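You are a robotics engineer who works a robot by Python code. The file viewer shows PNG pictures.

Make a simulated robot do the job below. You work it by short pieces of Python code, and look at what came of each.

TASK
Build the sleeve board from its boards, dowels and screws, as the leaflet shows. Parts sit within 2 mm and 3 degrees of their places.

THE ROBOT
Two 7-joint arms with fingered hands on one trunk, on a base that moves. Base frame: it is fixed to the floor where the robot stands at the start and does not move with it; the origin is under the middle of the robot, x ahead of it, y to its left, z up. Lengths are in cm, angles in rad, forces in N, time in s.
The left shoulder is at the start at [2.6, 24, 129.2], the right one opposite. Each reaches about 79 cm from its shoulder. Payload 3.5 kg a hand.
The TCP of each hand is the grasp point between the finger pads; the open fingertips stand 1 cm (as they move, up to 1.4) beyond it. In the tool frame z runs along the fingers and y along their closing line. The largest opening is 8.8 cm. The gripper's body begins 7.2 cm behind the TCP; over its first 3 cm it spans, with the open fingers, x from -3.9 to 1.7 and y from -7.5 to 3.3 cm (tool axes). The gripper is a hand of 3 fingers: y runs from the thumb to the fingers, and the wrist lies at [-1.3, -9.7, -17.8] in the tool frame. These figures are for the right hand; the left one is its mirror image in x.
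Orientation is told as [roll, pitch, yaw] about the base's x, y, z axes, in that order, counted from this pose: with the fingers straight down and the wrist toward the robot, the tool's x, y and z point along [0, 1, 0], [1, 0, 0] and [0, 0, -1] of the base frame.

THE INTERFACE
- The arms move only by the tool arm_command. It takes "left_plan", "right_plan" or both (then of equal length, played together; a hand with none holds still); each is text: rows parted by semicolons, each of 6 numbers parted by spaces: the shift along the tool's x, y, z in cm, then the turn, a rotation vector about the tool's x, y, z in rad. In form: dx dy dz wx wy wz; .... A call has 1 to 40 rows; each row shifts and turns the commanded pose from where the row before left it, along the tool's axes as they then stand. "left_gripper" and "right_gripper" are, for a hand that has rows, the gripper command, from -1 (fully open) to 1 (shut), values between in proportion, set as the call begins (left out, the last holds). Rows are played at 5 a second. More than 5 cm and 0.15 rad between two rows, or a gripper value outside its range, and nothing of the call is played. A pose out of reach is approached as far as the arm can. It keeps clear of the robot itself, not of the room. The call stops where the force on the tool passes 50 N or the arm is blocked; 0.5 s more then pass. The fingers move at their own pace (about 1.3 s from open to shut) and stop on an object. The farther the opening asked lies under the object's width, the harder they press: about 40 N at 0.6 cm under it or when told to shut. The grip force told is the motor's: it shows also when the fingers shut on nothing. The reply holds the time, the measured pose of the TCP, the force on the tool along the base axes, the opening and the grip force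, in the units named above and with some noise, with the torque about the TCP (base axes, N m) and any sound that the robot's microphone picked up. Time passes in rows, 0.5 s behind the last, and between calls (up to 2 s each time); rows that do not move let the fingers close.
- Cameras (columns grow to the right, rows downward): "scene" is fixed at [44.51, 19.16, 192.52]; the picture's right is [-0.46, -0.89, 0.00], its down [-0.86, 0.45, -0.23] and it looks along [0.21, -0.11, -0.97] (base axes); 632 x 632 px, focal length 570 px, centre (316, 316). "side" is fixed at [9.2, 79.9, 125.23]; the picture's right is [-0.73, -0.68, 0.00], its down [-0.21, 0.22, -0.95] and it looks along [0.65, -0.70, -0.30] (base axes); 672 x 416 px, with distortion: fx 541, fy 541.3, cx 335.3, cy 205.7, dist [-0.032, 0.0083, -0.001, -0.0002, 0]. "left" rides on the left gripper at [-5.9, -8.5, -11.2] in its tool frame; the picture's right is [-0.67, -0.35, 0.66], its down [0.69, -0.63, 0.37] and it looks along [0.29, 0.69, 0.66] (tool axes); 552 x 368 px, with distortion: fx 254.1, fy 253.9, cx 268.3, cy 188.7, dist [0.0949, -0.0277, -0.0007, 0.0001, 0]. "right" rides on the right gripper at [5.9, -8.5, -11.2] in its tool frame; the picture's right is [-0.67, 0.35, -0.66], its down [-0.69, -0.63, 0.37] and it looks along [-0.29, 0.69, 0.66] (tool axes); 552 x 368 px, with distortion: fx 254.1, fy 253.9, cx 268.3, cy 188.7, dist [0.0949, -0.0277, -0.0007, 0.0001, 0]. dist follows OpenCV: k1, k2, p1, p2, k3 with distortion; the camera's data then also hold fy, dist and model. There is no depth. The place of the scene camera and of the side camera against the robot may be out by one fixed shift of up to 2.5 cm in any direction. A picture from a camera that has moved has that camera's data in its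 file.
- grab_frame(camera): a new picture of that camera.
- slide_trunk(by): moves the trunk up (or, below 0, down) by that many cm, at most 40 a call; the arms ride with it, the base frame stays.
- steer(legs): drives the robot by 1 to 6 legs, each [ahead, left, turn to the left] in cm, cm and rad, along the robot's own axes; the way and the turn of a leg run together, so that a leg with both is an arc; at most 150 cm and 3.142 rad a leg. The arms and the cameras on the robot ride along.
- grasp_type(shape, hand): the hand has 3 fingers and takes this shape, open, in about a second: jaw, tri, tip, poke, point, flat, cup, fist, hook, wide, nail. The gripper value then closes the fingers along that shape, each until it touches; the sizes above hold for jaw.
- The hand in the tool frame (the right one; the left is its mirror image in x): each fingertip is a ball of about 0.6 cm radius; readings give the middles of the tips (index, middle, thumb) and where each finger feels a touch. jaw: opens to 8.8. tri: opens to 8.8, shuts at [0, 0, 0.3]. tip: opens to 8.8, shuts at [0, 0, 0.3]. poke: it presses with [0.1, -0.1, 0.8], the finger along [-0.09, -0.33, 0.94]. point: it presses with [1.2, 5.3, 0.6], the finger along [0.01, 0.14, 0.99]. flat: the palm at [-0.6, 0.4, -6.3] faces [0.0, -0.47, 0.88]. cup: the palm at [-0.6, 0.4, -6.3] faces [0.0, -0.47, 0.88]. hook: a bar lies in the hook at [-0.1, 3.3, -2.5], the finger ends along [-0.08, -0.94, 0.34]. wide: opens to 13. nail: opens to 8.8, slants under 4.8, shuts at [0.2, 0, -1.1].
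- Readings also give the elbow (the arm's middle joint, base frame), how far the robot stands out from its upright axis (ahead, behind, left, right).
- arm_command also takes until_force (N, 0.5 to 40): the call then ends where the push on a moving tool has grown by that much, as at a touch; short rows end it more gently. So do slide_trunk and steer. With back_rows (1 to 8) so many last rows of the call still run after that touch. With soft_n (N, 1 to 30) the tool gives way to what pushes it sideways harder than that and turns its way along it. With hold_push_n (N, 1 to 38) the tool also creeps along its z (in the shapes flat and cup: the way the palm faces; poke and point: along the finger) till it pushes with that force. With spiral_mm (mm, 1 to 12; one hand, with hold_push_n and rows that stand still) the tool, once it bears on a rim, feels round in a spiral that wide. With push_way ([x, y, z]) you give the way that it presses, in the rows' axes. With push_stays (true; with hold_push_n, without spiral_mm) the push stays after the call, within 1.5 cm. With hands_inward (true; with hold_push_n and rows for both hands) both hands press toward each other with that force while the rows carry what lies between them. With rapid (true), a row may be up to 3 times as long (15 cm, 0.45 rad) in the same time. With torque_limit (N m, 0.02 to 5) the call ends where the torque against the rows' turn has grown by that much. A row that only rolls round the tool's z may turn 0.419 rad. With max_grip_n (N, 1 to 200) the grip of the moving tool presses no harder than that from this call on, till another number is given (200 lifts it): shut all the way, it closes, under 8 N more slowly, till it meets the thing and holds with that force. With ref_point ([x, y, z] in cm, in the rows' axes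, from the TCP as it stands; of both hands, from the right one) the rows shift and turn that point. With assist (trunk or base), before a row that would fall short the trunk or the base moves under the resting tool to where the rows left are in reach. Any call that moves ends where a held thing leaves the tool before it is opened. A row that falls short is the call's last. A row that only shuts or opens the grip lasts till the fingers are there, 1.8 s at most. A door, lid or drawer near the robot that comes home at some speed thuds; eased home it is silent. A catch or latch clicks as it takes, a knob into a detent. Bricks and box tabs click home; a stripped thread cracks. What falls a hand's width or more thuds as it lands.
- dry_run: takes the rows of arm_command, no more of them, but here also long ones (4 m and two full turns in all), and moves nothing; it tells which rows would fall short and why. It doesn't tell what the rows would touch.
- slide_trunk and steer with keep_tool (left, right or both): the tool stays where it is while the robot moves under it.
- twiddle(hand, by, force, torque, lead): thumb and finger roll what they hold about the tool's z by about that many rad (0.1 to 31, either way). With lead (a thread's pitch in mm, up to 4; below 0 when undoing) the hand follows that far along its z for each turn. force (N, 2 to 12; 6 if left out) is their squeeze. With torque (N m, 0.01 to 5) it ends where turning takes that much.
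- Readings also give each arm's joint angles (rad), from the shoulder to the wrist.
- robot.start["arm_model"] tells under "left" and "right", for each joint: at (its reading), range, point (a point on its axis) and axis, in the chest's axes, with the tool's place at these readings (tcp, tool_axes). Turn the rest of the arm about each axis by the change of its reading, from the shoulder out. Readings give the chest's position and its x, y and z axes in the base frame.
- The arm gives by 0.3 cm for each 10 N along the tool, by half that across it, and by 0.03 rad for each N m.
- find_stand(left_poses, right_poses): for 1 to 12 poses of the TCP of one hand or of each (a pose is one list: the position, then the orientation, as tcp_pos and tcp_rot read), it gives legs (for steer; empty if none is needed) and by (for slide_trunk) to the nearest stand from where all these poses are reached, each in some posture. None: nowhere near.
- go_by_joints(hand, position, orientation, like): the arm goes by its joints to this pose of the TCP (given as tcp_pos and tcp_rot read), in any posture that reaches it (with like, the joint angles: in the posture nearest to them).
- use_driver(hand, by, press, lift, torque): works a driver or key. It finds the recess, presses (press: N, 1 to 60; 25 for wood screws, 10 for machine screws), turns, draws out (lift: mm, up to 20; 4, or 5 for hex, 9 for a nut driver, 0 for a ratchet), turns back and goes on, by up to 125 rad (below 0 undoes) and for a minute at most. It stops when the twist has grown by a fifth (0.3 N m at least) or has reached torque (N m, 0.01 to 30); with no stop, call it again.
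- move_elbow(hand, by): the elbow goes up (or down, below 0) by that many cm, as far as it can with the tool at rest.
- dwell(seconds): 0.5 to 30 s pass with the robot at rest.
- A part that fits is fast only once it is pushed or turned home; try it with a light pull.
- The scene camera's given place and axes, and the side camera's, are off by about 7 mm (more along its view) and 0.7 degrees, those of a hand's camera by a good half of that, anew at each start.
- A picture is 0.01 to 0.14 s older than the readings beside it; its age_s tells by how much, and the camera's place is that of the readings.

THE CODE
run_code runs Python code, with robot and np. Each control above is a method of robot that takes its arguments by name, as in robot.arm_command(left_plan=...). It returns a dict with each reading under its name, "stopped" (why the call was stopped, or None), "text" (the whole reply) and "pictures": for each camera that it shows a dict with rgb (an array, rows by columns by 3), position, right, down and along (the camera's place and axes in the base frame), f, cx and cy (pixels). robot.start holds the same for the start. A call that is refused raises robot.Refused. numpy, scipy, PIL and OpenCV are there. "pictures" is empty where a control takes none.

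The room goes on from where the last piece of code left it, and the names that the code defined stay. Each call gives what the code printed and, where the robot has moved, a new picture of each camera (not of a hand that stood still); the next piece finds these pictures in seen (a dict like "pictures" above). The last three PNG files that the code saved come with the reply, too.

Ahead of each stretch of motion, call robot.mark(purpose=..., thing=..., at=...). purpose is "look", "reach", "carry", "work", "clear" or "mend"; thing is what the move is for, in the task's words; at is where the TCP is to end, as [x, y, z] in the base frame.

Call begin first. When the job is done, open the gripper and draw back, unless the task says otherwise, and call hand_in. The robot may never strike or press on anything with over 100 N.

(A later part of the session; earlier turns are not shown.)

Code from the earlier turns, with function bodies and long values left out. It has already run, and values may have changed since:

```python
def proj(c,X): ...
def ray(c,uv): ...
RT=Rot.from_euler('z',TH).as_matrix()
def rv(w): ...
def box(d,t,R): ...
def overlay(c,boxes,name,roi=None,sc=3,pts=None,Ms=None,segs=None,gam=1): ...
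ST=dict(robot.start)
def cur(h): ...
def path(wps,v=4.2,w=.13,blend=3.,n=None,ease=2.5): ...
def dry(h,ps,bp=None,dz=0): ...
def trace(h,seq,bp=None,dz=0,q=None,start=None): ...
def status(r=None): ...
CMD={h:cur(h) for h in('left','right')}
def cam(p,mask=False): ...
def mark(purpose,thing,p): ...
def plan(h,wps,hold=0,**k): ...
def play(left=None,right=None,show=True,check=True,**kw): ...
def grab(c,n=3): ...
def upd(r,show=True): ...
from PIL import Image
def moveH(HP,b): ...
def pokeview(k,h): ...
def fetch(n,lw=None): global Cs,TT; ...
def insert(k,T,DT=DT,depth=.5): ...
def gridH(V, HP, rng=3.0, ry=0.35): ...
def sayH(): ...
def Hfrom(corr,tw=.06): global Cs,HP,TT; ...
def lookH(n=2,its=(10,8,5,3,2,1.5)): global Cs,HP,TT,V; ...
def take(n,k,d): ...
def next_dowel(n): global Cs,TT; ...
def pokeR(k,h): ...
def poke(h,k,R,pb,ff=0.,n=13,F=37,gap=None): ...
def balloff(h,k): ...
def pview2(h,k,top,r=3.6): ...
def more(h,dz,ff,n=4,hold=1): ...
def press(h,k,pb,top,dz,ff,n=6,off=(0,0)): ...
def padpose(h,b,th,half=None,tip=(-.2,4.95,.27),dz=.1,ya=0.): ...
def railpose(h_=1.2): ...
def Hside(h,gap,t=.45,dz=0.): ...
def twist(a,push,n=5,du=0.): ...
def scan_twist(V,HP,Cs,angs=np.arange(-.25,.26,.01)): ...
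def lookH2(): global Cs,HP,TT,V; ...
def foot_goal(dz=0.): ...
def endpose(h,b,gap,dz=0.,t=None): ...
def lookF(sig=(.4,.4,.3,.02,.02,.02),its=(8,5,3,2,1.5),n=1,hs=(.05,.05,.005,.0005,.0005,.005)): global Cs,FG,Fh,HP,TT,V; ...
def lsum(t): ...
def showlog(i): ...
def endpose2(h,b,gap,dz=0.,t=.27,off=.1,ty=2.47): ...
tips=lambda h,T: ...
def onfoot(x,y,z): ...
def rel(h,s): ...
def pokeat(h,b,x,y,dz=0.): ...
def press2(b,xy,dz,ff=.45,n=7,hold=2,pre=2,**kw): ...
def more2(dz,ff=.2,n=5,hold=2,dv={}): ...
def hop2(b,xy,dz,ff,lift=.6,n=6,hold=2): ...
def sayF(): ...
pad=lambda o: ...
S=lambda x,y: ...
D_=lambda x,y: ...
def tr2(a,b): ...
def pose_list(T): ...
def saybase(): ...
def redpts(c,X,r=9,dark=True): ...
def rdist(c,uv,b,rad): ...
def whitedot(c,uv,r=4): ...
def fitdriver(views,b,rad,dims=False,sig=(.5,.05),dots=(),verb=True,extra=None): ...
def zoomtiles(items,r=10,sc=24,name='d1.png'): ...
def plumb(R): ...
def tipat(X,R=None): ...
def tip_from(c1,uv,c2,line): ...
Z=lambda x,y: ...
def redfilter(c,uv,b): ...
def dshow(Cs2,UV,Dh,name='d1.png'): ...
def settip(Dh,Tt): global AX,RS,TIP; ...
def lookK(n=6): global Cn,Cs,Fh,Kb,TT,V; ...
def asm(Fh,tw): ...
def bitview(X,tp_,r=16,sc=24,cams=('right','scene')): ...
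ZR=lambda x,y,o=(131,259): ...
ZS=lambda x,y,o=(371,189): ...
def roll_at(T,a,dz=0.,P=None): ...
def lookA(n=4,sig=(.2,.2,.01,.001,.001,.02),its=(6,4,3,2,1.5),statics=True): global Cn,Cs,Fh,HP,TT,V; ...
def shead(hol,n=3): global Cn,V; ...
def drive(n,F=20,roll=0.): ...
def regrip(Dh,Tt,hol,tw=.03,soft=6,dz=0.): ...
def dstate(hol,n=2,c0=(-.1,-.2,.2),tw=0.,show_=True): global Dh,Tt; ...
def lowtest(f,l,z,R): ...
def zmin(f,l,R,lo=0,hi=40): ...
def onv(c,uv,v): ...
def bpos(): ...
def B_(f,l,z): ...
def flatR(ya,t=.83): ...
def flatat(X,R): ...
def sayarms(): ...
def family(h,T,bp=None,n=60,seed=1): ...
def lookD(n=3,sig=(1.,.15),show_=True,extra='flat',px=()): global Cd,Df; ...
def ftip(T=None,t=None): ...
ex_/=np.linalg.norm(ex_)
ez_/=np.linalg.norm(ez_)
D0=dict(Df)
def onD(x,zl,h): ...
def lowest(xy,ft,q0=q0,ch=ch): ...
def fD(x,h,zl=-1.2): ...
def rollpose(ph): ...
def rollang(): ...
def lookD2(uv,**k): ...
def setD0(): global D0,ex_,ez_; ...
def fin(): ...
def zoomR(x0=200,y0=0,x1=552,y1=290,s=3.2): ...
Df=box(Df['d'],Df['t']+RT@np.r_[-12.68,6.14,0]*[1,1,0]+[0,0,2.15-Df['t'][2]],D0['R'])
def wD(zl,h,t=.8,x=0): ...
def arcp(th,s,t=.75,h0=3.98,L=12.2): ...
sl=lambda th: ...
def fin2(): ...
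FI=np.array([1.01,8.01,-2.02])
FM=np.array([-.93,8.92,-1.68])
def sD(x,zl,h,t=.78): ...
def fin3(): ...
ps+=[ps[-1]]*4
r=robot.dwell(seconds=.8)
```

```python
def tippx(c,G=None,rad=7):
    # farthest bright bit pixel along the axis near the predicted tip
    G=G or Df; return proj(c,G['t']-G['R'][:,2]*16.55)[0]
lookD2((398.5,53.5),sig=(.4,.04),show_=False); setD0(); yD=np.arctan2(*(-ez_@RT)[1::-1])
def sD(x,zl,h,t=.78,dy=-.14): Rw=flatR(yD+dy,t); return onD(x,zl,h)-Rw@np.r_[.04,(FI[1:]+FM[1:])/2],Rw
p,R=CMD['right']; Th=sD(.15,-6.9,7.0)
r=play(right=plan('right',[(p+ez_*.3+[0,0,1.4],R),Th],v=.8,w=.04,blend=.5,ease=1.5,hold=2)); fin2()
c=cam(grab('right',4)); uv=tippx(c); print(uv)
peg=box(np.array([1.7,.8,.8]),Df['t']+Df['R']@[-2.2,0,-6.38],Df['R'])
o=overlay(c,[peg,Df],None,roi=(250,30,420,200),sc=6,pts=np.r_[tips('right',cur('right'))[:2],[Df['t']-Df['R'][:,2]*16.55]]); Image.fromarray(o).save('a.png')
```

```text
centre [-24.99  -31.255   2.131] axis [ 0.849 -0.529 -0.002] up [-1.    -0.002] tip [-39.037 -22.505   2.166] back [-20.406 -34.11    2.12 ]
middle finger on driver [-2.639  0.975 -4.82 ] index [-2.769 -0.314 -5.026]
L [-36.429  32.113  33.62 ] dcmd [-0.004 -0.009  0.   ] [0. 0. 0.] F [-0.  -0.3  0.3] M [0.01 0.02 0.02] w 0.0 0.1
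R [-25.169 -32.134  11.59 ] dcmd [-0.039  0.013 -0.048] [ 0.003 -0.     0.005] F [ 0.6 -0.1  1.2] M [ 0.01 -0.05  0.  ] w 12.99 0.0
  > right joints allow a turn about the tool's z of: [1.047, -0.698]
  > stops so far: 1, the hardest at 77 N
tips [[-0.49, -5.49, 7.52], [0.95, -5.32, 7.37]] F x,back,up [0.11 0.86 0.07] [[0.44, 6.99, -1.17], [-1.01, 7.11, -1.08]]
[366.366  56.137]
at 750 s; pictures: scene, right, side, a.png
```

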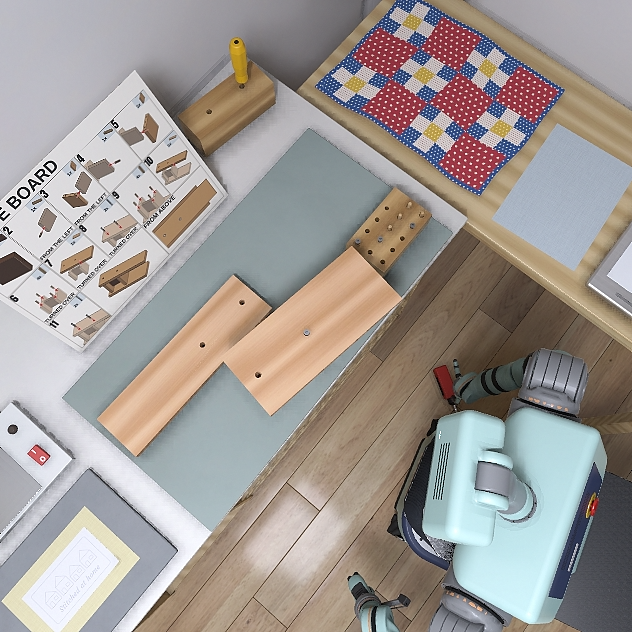

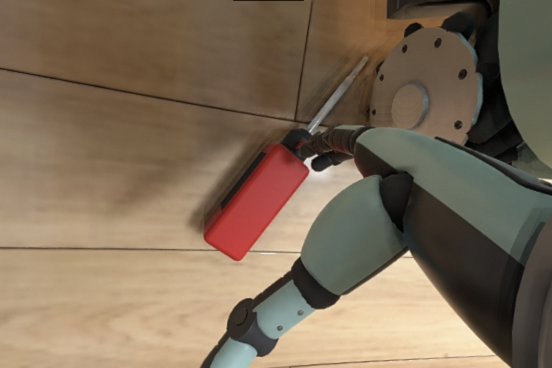

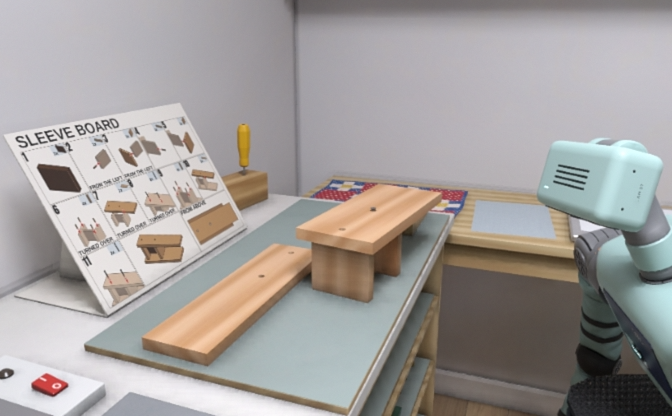

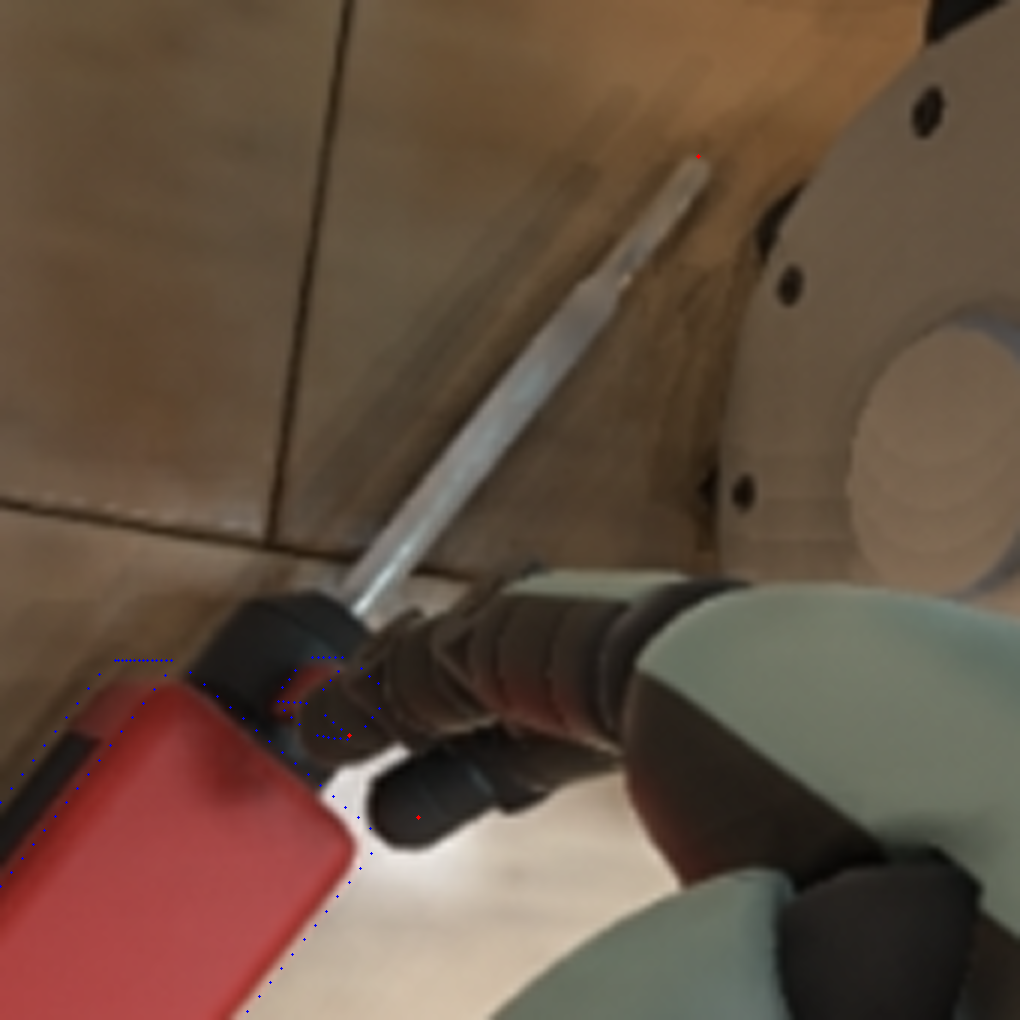

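```python
lookD2((366.6,56.8),sig=(.3,.03),show_=False); setD0(); yD=np.arctan2(*(-ez_@RT)[1::-1])
r=robot.grasp_type(shape='flat',hand='right'); upd(r,False)
ps=plan('right',[sD(.18,-6.9,5.1),sD(.08,-6.88,4.2)],v=.35,ease=1.5,blend=.2); ps+=[ps[-1]]*4
r=play(right=ps,until_force=6); fin3(); zoomR(220,30,420,230,5)
```

```text
centre [-24.92  -31.199   2.092] axis [ 0.848 -0.53  -0.004] up [-1.    -0.002] tip [-38.958 -22.434   2.159] back [-20.339 -34.059   2.07 ]
middle finger on driver [-5.26   0.853 -5.372] index [-5.4   -0.587 -5.544]
L [-36.426  32.123  33.62 ] dcmd [0. 0. 0.] [0. 0. 0.] F [-0.2  0.1 -0.2] M [ 0.02  0.   -0.01] w 0.0 0.1
R [-25.138 -32.343   8.74 ] dcmd [-0.057 -0.182 -0.098] [ 0.003  0.    -0.004] F [0.2 1.  0.1] M [ 0.01  0.05 -0.02] w 0.0 0.0
  > right_touch: [-, [-0.57, 9.13, -1.47], -]
  > right joints allow a turn about the tool's z of: [0.524, -0.349]
  > stops so far: 1, the hardest at 77 N
nominal tips [[-1.05, -6.77, 4.55], [0.93, -6.9, 3.68]] F x,back,up [0.78 0.58 1.65] [[0.92, 8.13, -2.07], [-0.76, 9.05, -1.85]]
at 754 s; pictures: scene, right, side, a.png
```

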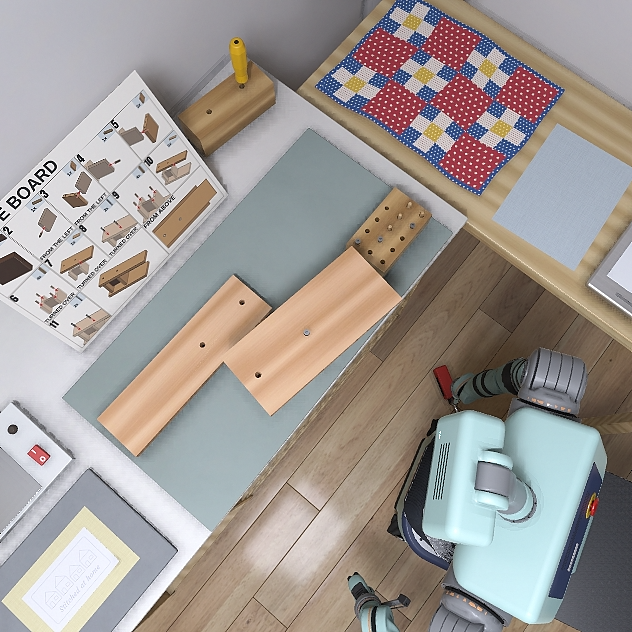

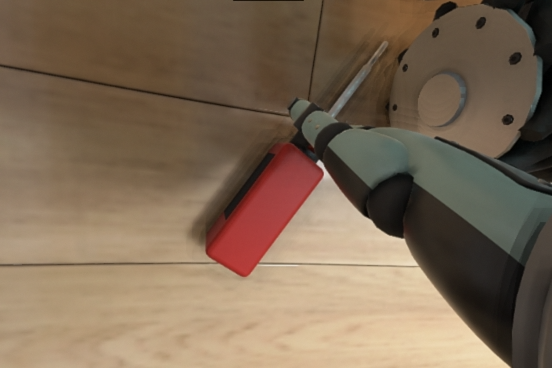

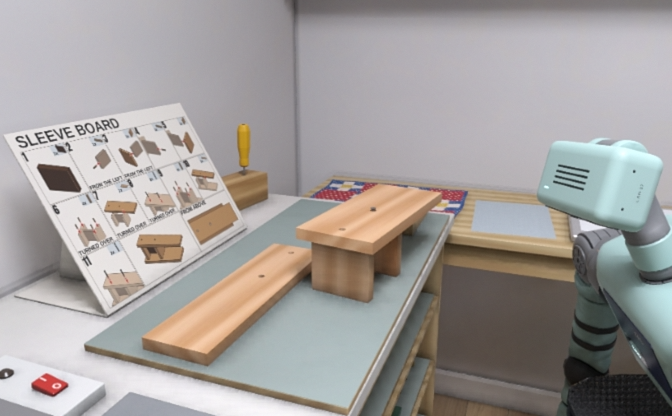

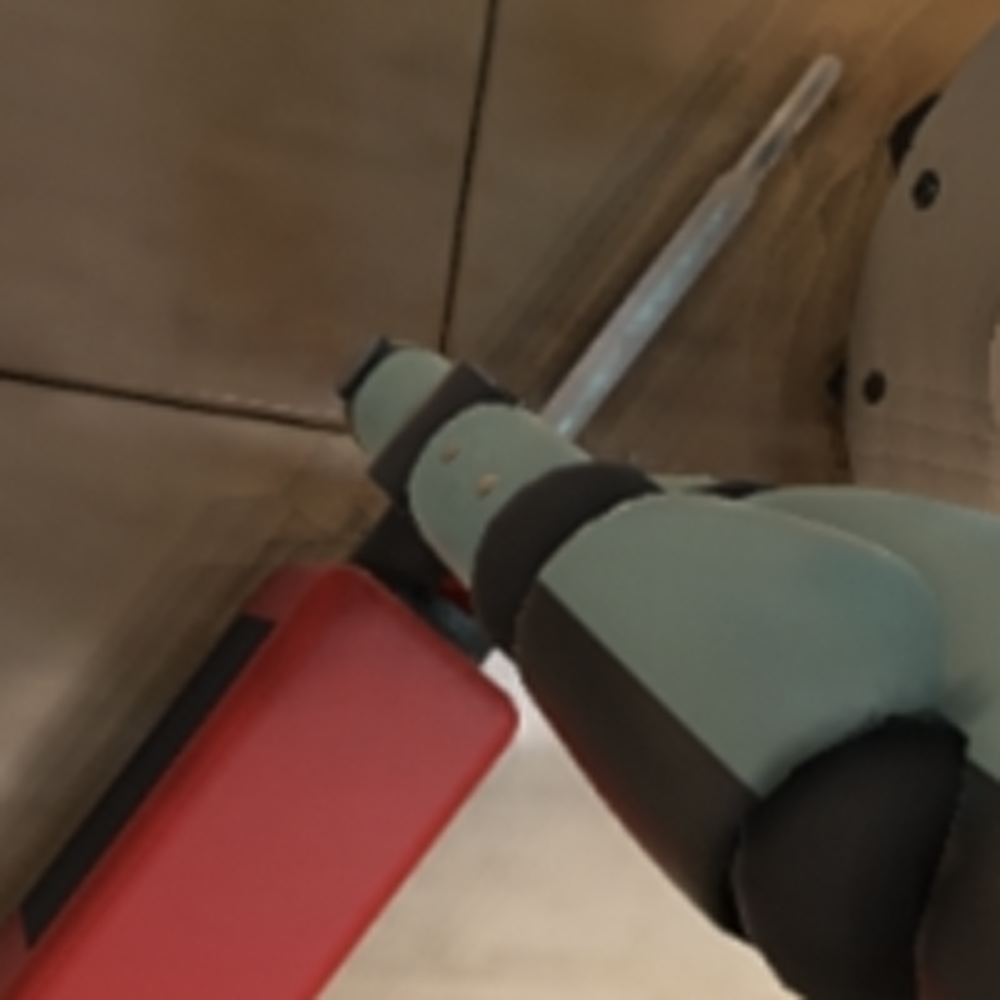

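```python
r=robot.grasp_type(shape='wide',hand='right'); upd(r,False); status(r); print(ST['right_fingertips'])
r=robot.dwell(seconds=.6); upd(r,False); status(r); fin2(); zoomR(250,40,420,220,6)
```

```text
L [-36.426  32.123  33.62 ] dcmd [0. 0. 0.] [0. 0. 0.] F [-0.8  1.  -0.1] M [-0.04 -0.    0.02] w 0.0 0.0
R [-25.162 -32.322   8.72 ] dcmd [-0.081 -0.161 -0.118] [ 0.003  0.003 -0.003] F [-1.5 -0.5 -0.3] M [0.01 0.04 0.06] w 10.93 0.1
  > right_touch: [[0.25, 7.02, -1.75], [-0.69, 7.38, -1.55], -]
  > stops so far: 1, the hardest at 77 N
[[0.68, 7.07, -1.3], [-1.03, 7.41, -1.19], [0.99, -6.07, -0.76]]
L [-36.435  32.127  33.62 ] dcmd [-0.009  0.004  0.   ] [0. 0. 0.] F [-0.2 -0.3  0.8] M [0.   0.01 0.  ] w 0.0 0.1
R [-25.155 -32.227   8.72 ] dcmd [-0.073 -0.066 -0.118] [ 0.003  0.003 -0.003] F [-1.   1.2  1.2] M [0.1  0.1  0.02] w 12.95 0.0
  > right_touch: [[0.21, 7.09, -1.61], [-1.01, 7.23, -1.18], -]
  > stops so far: 1, the hardest at 77 N
tips [[-0.69, -5.37, 4.65], [0.77, -5.32, 4.7]] F x,back,up [ 0.05 -1.06  0.21] [[0.51, 6.92, -1.09], [-0.94, 7.0, -1.23]]
at 756 s; pictures: scene, right, side, a.png
```

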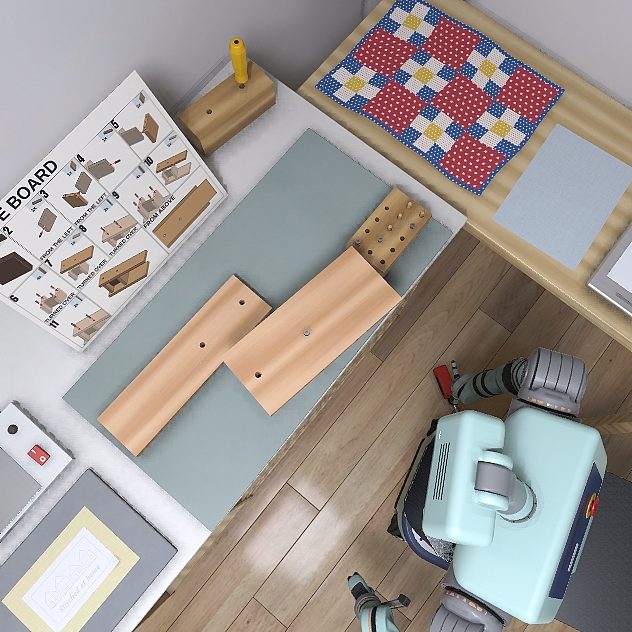

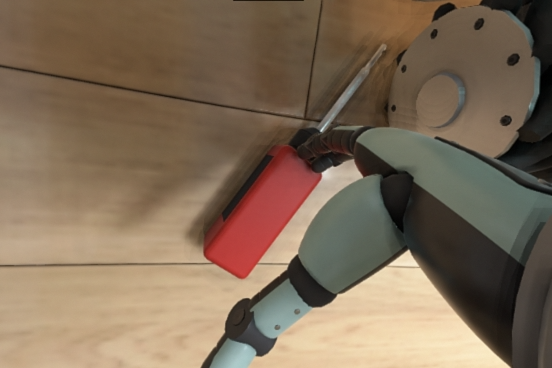

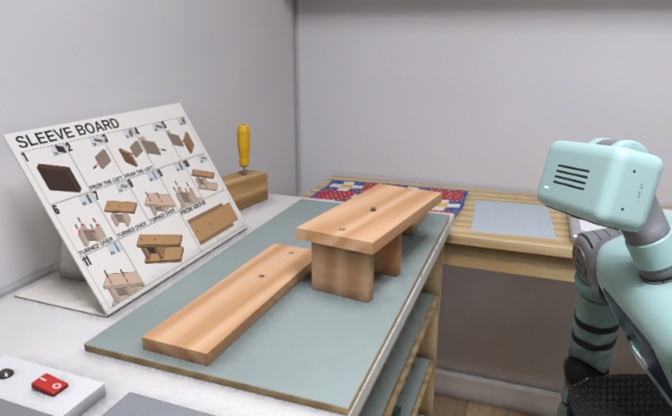

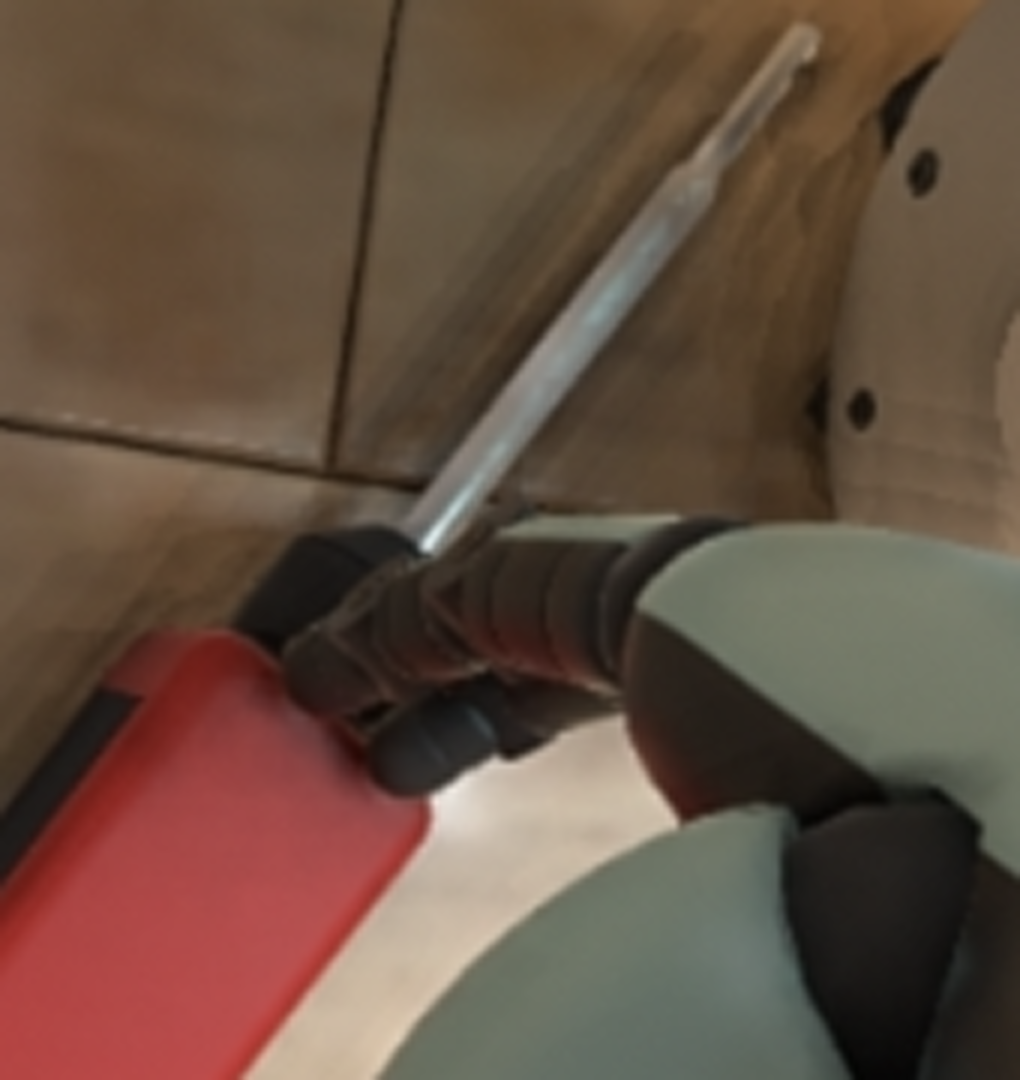

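```python
lookD2((384.3,44.8),sig=(.4,.04),show_=False); setD0(); yD=np.arctan2(*(-ez_@RT)[1::-1])
yP=yD-np.pi/2; RP=flatR(yP,.84)
def pD(x,h,zl=-1.0): return onD(x,zl,h)-RP@FM,RP
p,R=CMD['right']; Th=pD(4.2,6.3)
ps=plan('right',[(p+[0,0,2.6],R),Th],v=1.6,w=.13,blend=1.,ease=2)
print(dry('right',ps+[pD(3.3,3.8),pD(2.6,3.7),pD(-1,5.4),pD(-1.5,3.8),pD(-5,5.4)])[:300])
q=trace('right',[(p+[0,0,2.6],R),Th,pD(2.6,3.8),pD(-1,5.4),pD(-1.5,3.9),pD(-5,5.4)])
```

```text
centre [-24.826 -31.299   2.038] axis [ 0.852 -0.524 -0.   ] up [-1.    -0.002] tip [-38.919 -22.622   2.039] back [-20.228 -34.13    2.038]
middle finger on driver [-2.659  0.833 -5.446] index [-2.611 -0.624 -5.507]
every row is in reach
right fingertips at the last pose, as now bent (base frame): [[42.3, -36.2, 6.6], [43.8, -36.3, 6.6], [41.4, -45.4, 17.2]]
[ 0.26  0.38 -0.64  0.88  0.04 -0.54 -1.18] 0.00 0.000 elbow [-35. -35.  58.] wrist [-29. -28.  31.]
[ 0.29  0.16 -0.02  0.81  0.21 -0.82 -0.43] 0.00 0.000 elbow [-36. -30.  57.] wrist [-23. -28.  31.]
[ 0.44  0.18 -0.06  0.44  0.19 -0.55 -0.49] 0.00 0.000 elbow [-31. -28.  56.] wrist [-24. -29.  28.]
[ 0.27  0.22 -0.04  0.7   0.27 -0.66 -0.54] 0.00 0.000 elbow [-36. -32.  57.] wrist [-26. -32.  30.]
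[ 0.39  0.22 -0.07  0.43  0.28 -0.48 -0.6 ] 0.00 0.000 elbow [-32. -30.  57.] wrist [-26. -33.  29.]
[ 0.24  0.26 -0.06  0.64  0.35 -0.57 -0.64] 0.00 0.000 elbow [-36. -33.  57.] wrist [-28. -36.  30.]
at 756 s; pictures: scene, side
```

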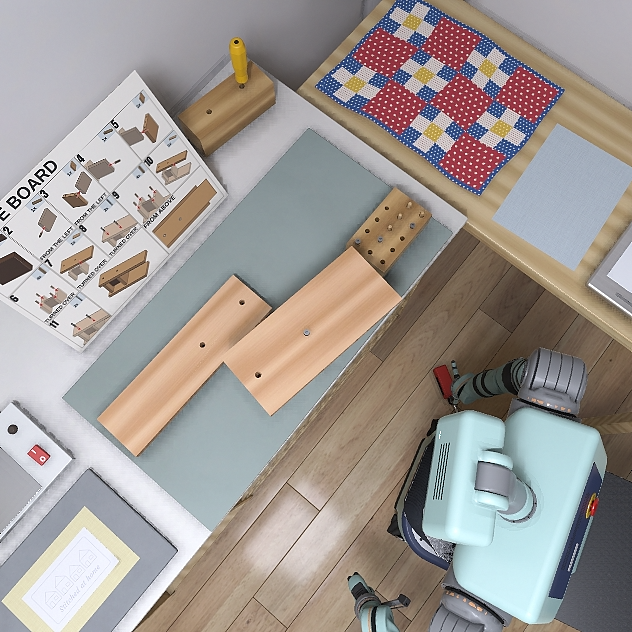

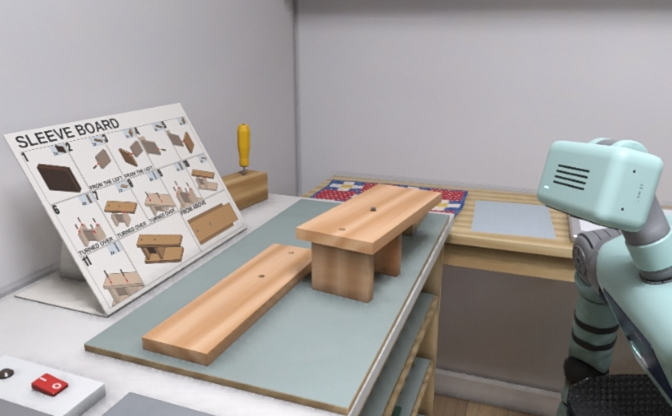

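```python
mark('mend','roll the electric driver onto its bar',pD(2.6,3.8)[0])
r=play(right=ps)
r=robot.grasp_type(shape='flat',hand='right'); upd(r,False); fin3()
c=cam(grab('right',4)); uv=tippx(c); print(uv)
peg=box(np.array([1.7,.8,.8]),Df['t']+Df['R']@[-2.2,0,-6.38],Df['R'])
o=overlay(c,[peg,Df],None,roi=(0,0,552,368),sc=2,pts=np.r_[tips('right',cur('right'))[:2],[Df['t']-Df['R'][:,2]*16.55]]); Image.fromarray(o).save('a.png')
```

```text
L [-36.426  32.123  33.62 ] dcmd [0. 0. 0.] [0. 0. 0.] F [ 0.2 -1.  -0.1] M [ 0.01 -0.01  0.  ] w 0.0 0.0
R [-28.12 -32.89  11.76] dcmd [-0.075 -0.044 -0.061] [ 0.003 -0.    -0.002] F [-0.5  0.8 -0.2] M [-0.01  0.03  0.02] w 12.98 0.0
  > right joints allow a turn about the tool's z of: [0.349, -0.524]
  > stops so far: 1, the hardest at 77 N
nominal tips [[3.76, -2.98, 7.15], [4.12, -1.04, 6.25]] F x,back,up [0. 0. 0.] [[0.98, 8.0, -2.0], [-0.92, 8.72, -1.51]]
[144.984  29.548]
at 760 s; pictures: scene, right, side, a.png
```

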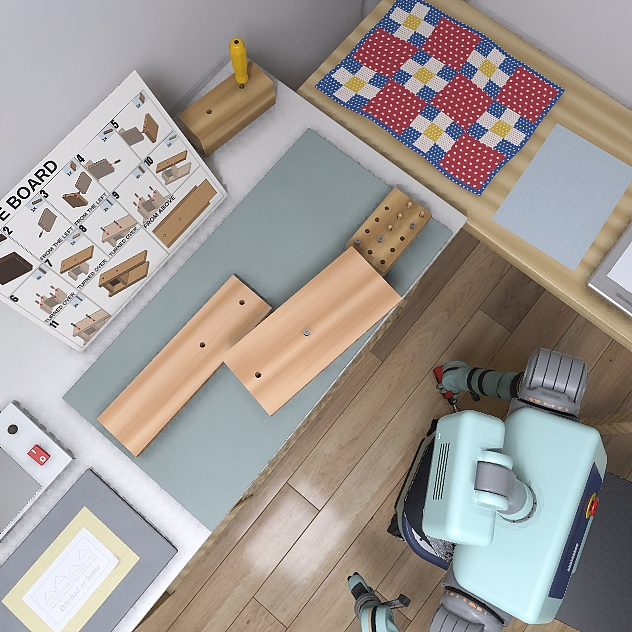

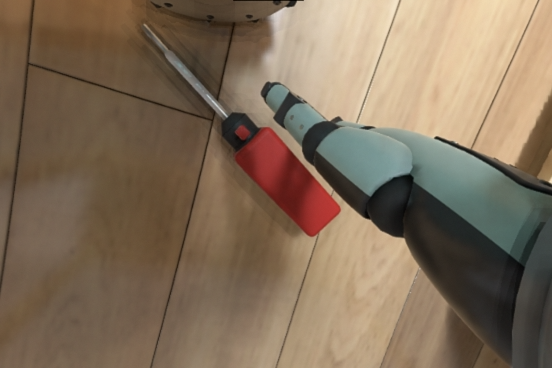

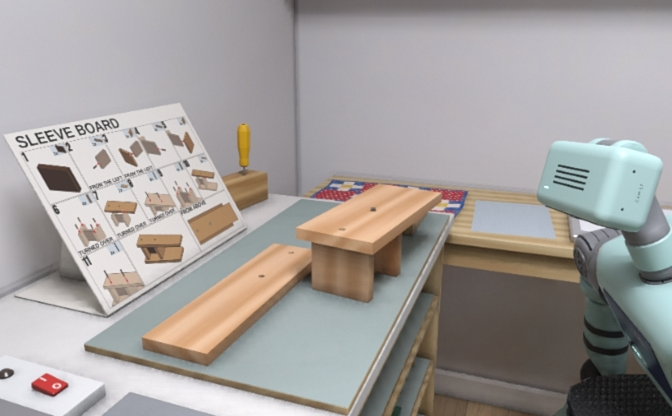

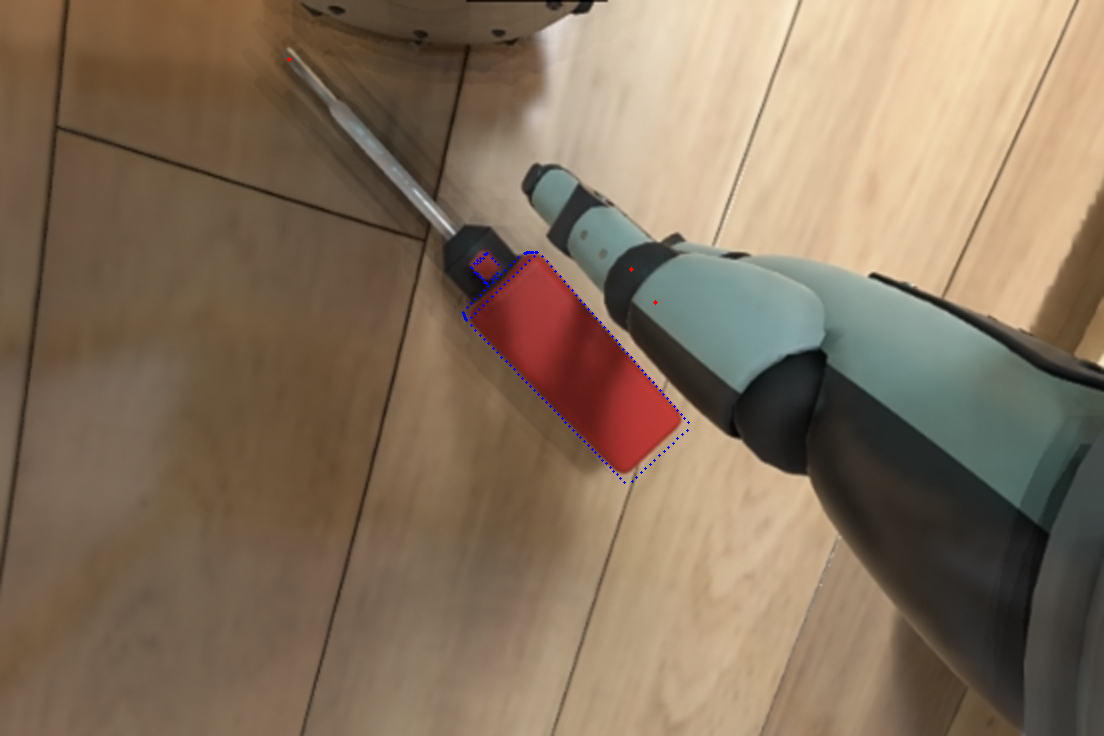

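```python
lookD2((144.5,24),sig=(.4,.04),show_=False); setD0()
ps=plan('right',[pD(3.7,4.2),pD(3.2,3.8)],v=.8,w=.03,blend=.4,ease=1.5)
ps+=path([ps[-1],pD(2.3,3.85),pD(1.6,4.35),pD(.85,4.75),pD(0,5.05),pD(-1.2,5.35),pD(-1.7,5.4)],v=.35,blend=.2,ease=1); ps+=[ps[-1]]*3
r=play(right=ps,until_force=12); fin3(); zoomR(0,0,552,368,2)
```

```text
centre [-24.973 -31.122   2.114] axis [ 0.848 -0.529 -0.001] up [-1.     0.003] tip [-39.014 -22.362   2.139] back [-20.391 -33.981   2.106]
middle finger on driver [-4.152  3.796 -0.862] index [-5.016  3.67  -2.762]
L [-36.426  32.123  33.63 ] dcmd [0.   0.   0.01] [0. 0. 0.] F [ 0.1  0.8 -0.2] M [-0.03  0.01  0.01] w 0.0 0.0
R [-31.319 -37.756  11.02 ] dcmd [-0.029 -0.073  0.099] [ 0.003 -0.     0.002] F [-0.3  0.7  0.5] M [-0.01  0.01 -0.01] w 8.07 0.1
  > right joints allow a turn about the tool's z of: [0.524, -0.349]
  > stops so far: 1, the hardest at 77 N
nominal tips [[-2.13, -2.94, 6.43], [-1.76, -1.0, 5.52]] F x,back,up [-0.34 -0.04  1.29] [[1.01, 8.15, -1.93], [-0.9, 8.66, -1.25]]
at 765 s; pictures: scene, right, side, a.png
```

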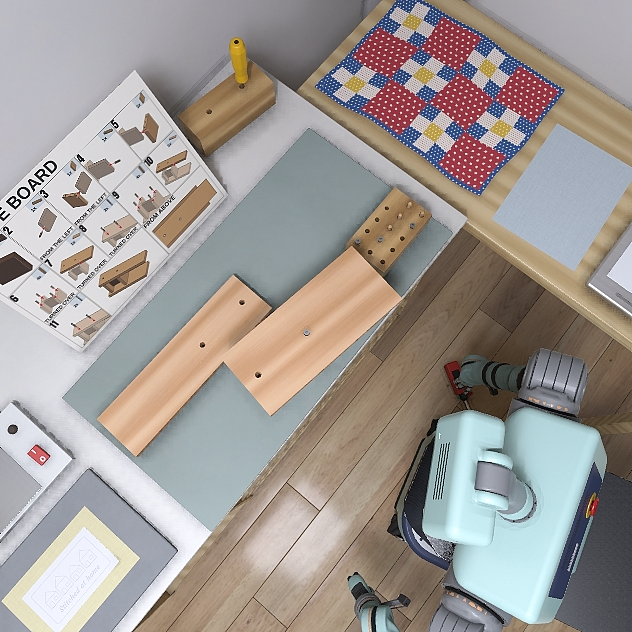

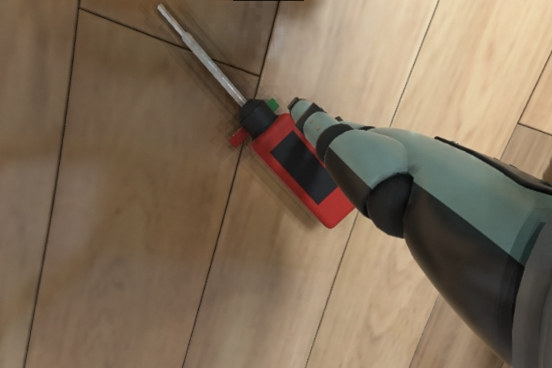

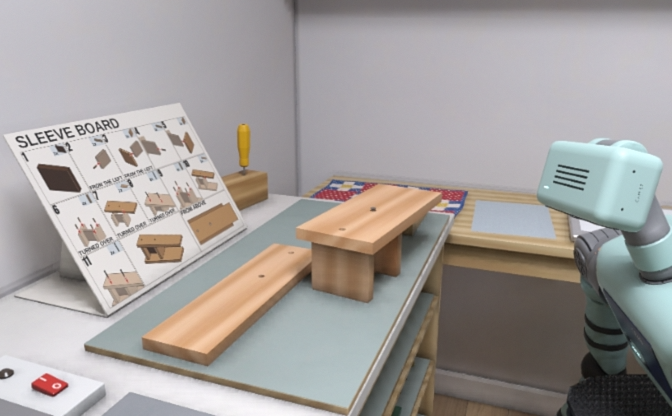

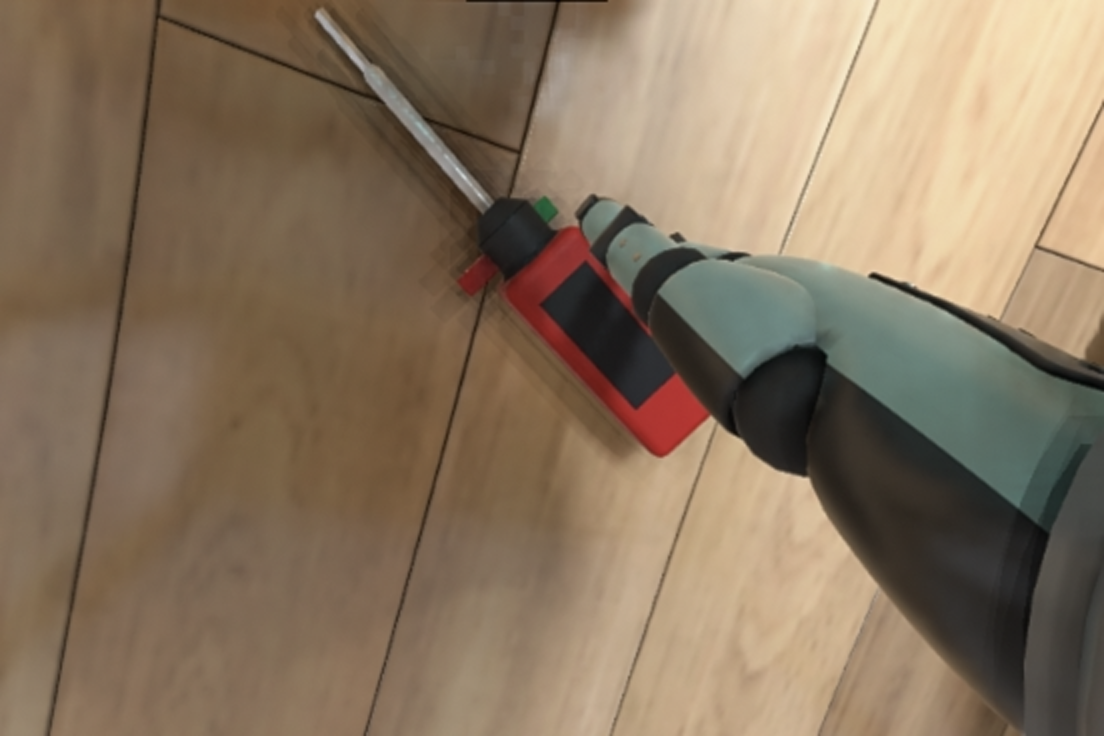

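```python
Df=box(Df['d'],onD(-3.85,0,2.1),rv(ez_*np.pi/2)@D0['R']); print(Df['R'][2],Df['R'][:,0]@ex_)
def lookD3(uv,**k): lookD(px=[((0,0,-16.55),uv)],extra=lambda g:np.r_[g['R'][2,2]/.006,g['R'][2,0]/.006,(g['t'][2]-2.1)/.2],**k)
lookD3((158.5,5),sig=(.5,.05),show_=True); old=D0; setD0(); print((D0['t']-old['t'])@np.c_[ex_,ez_])
```

```text
[ 0.003  1.    -0.   ] 0.999993351833512
centre [-27.059 -34.498   2.227] axis [ 0.854 -0.521 -0.004] up [0.007 1.   ] tip [-41.188 -25.88    2.3  ] back [-22.449 -37.309   2.203]
middle finger on driver [ 1.749  3.18  -1.045] index [ 1.924  4.007 -2.957]
[-3.968 -0.024]
at 765 s; pictures: d1.png
```

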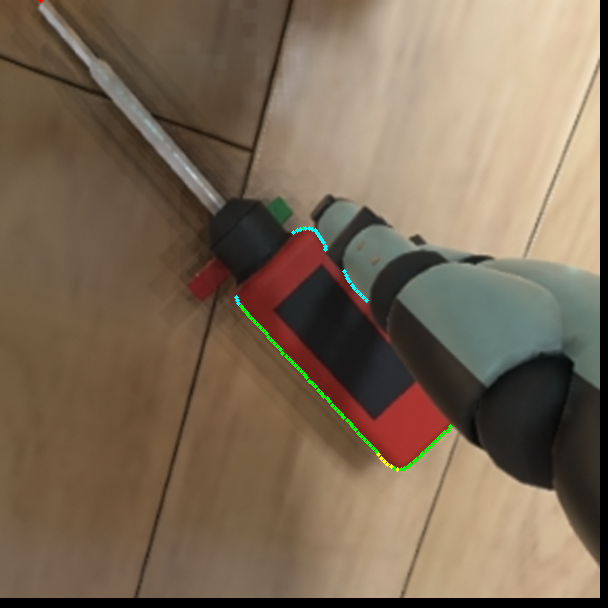

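```python
D0['t']=D0['t']+ex_*.06
ps=plan('right',[pD(3.5,5.1),pD(3.4,3.85)],v=.7,w=.03,blend=.5,ease=1.5)
ps+=path([ps[-1],pD(2.3,3.85),pD(1.6,4.35),pD(.85,4.75),pD(0,5.05),pD(-.95,5.3)],v=.3,blend=.2,ease=1.5); ps+=[ps[-1]]*3
r=play(right=ps,until_force=8); fin3(); zoomR(100,0,400,260,3.6)
```

```text
L [-36.429  32.113  33.63 ] dcmd [-0.004 -0.009  0.01 ] [0. 0. 0.] F [-0.3  1.1  0.2] M [ 0.   -0.02 -0.02] w 0.0 0.0
R [-32.837 -40.381  10.75 ] dcmd [ 0.108  0.003 -0.071] [ 0.002 -0.     0.001] F [0.3 0.3 0.8] M [ 0.06 -0.01 -0.05] w 8.07 0.0
  > right_touch: [-, [-0.84, 9.0, -1.14], -]
  > right joints allow a turn about the tool's z of: [0.349, -0.349]
  > stops so far: 1, the hardest at 77 N
nominal tips [[-1.23, -2.86, 6.15], [-0.88, -0.92, 5.24]] F x,back,up [-0.05 -0.06  2.32] [[1.01, 8.15, -1.93], [-0.94, 8.91, -1.74]]
at 771 s; pictures: scene, right, side, a.png
```

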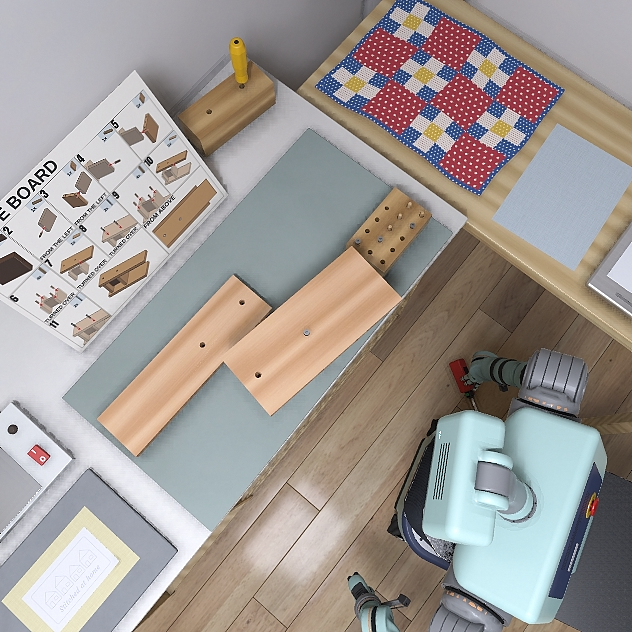

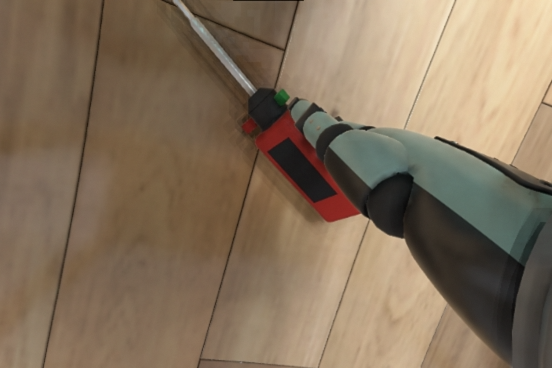

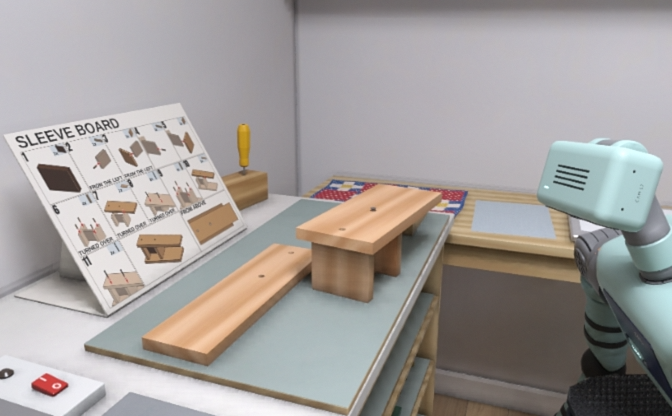

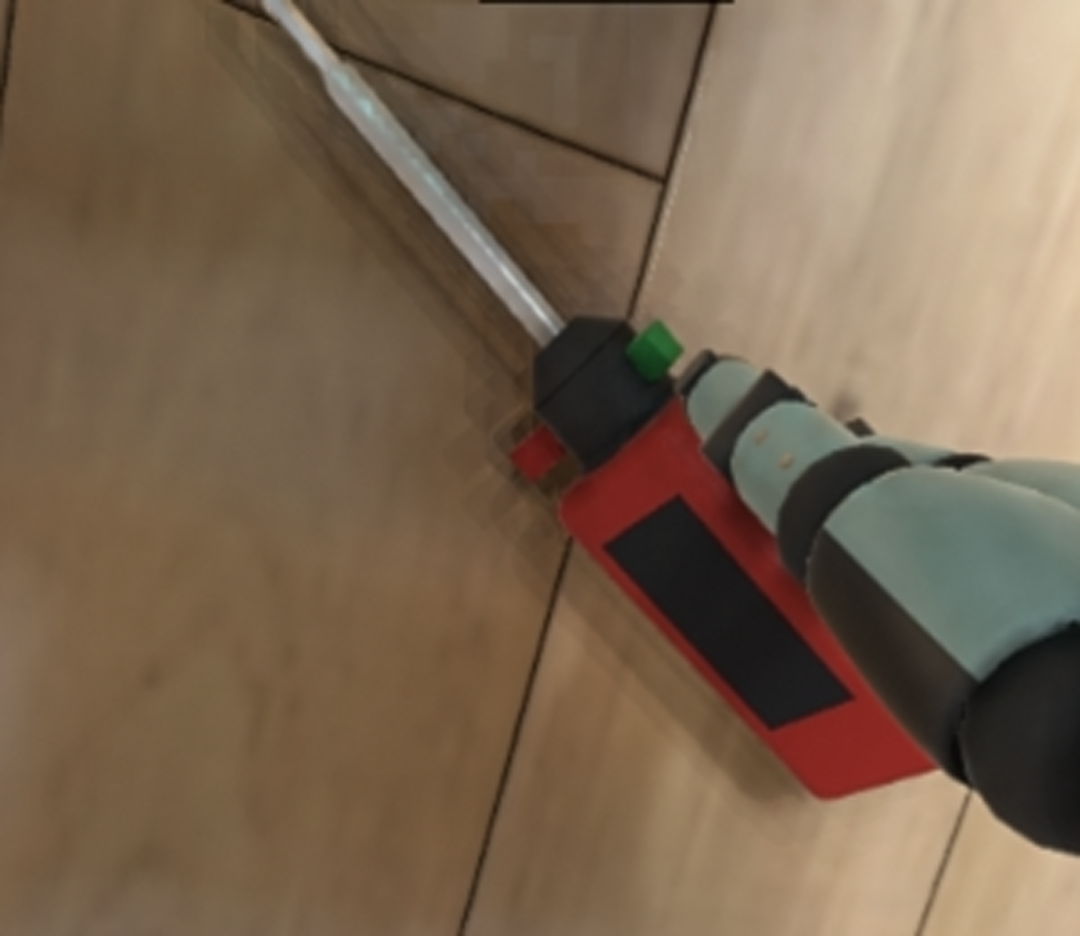

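```python
c_old=Cd[0]; G=Df
def onface(c,uv,G,ax,val):
    d=ray(c,uv); d=np.array(d).reshape(-1)[-3:]; o=G['R'].T@(c['t']-G['t']); dl=G['R'].T@d; s=(val-o[ax])/dl[ax]; return o+s*dl
PADC=[onface(c_old,np.array(uv)/2,G,1,2.08) for uv in[(540,302),(588,260),(636,409),(676,373)]]; print(np.round(PADC,2))
print('green',onface(c_old,np.array([551,205])/2,G,1,.4),'red',onface(c_old,np.array([466,288])/2,G,1,.4))
def rollpose2(ph): return box(D0['d'],onD(-(1.47+.58*ph-2.08*np.cos(np.pi/4+ph)),0,.66+2.08*np.sin(np.pi/4+ph)),rv(ez_*ph)@D0['R'])
Df=rollpose2(.72)
z2=lambda uv:np.array([100+uv[0]/3.6,uv[1]/3.6])
lookD(px=[(PADC[i],z2(uv)) for i,uv in enumerate([(604,547),(680,494),(772,729),(854,698)])],extra=lambda g:np.r_[g['R'][2,2]/.01,(g['t'][2]-.66-1.47*(abs(g['R'][2,0])+abs(g['R'][2,1])))/.2],sig=(.6,.2))
ph=np.arctan2(Df['R'][2,0],Df['R'][2,1]); print('roll',np.degrees(ph),'shift',(Df['t']-rollpose2(ph)['t'])@np.c_[ex_,ez_],'yaw',Df['R'][:,2]@ex_)
```

```text
[[-1.22  2.08 -4.01]
 [ 1.31  2.08 -3.88]
 [-1.29  2.08  2.36]
 [ 1.04  2.08  2.41]]
green [ 1.93  0.4  -6.29] red [-3.001  0.4   -6.296]
centre [-28.082 -36.31    2.642] axis [ 0.856 -0.518  0.   ] up [0.678 0.735] tip [-42.242 -27.744   2.635] back [-23.461 -39.105   2.644]
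middle finger on driver [ 2.753  1.065 -0.978] index [ 2.962  1.816 -2.929]
roll 42.65892236943086 shift [-0.323  0.071] yaw 0.0035951417842198783
at 771 s; pictures: d1.png
```

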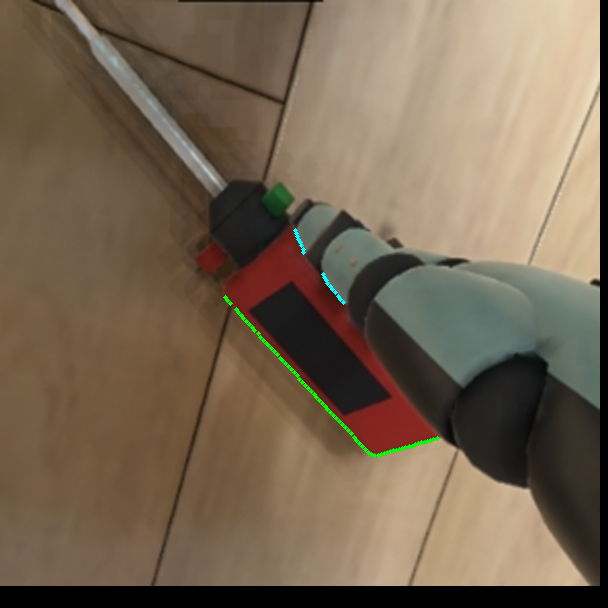

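```python
r=play(right=plan('right',[pD(-1.5,5.58)],v=.2,ease=1,hold=3),until_force=5); fin3(); zoomR(100,0,400,260,3.6)
```

```text
L [-36.429  32.113  33.63 ] dcmd [-0.004 -0.009  0.01 ] [0. 0. 0.] F [-0.8  0.5  0.7] M [-0.01 -0.03  0.03] w 0.0 0.0
R [-33.271 -40.838  11.12 ] dcmd [-0.039  0.016  0.019] [0.002 0.    0.001] F [ 0.  -0.7  1. ] M [ 0.02 -0.01  0.03] w 8.07 0.1
  > right joints allow a turn about the tool's z of: [0.349, -0.349]
  > stops so far: 1, the hardest at 77 N
nominal tips [[-1.84, -2.99, 6.52], [-1.5, -1.05, 5.61]] F x,back,up [-0.24  0.32  0.07] [[1.01, 8.15, -1.93], [-0.94, 8.92, -1.65]]
at 773 s; pictures: scene, right, side, a.png
```

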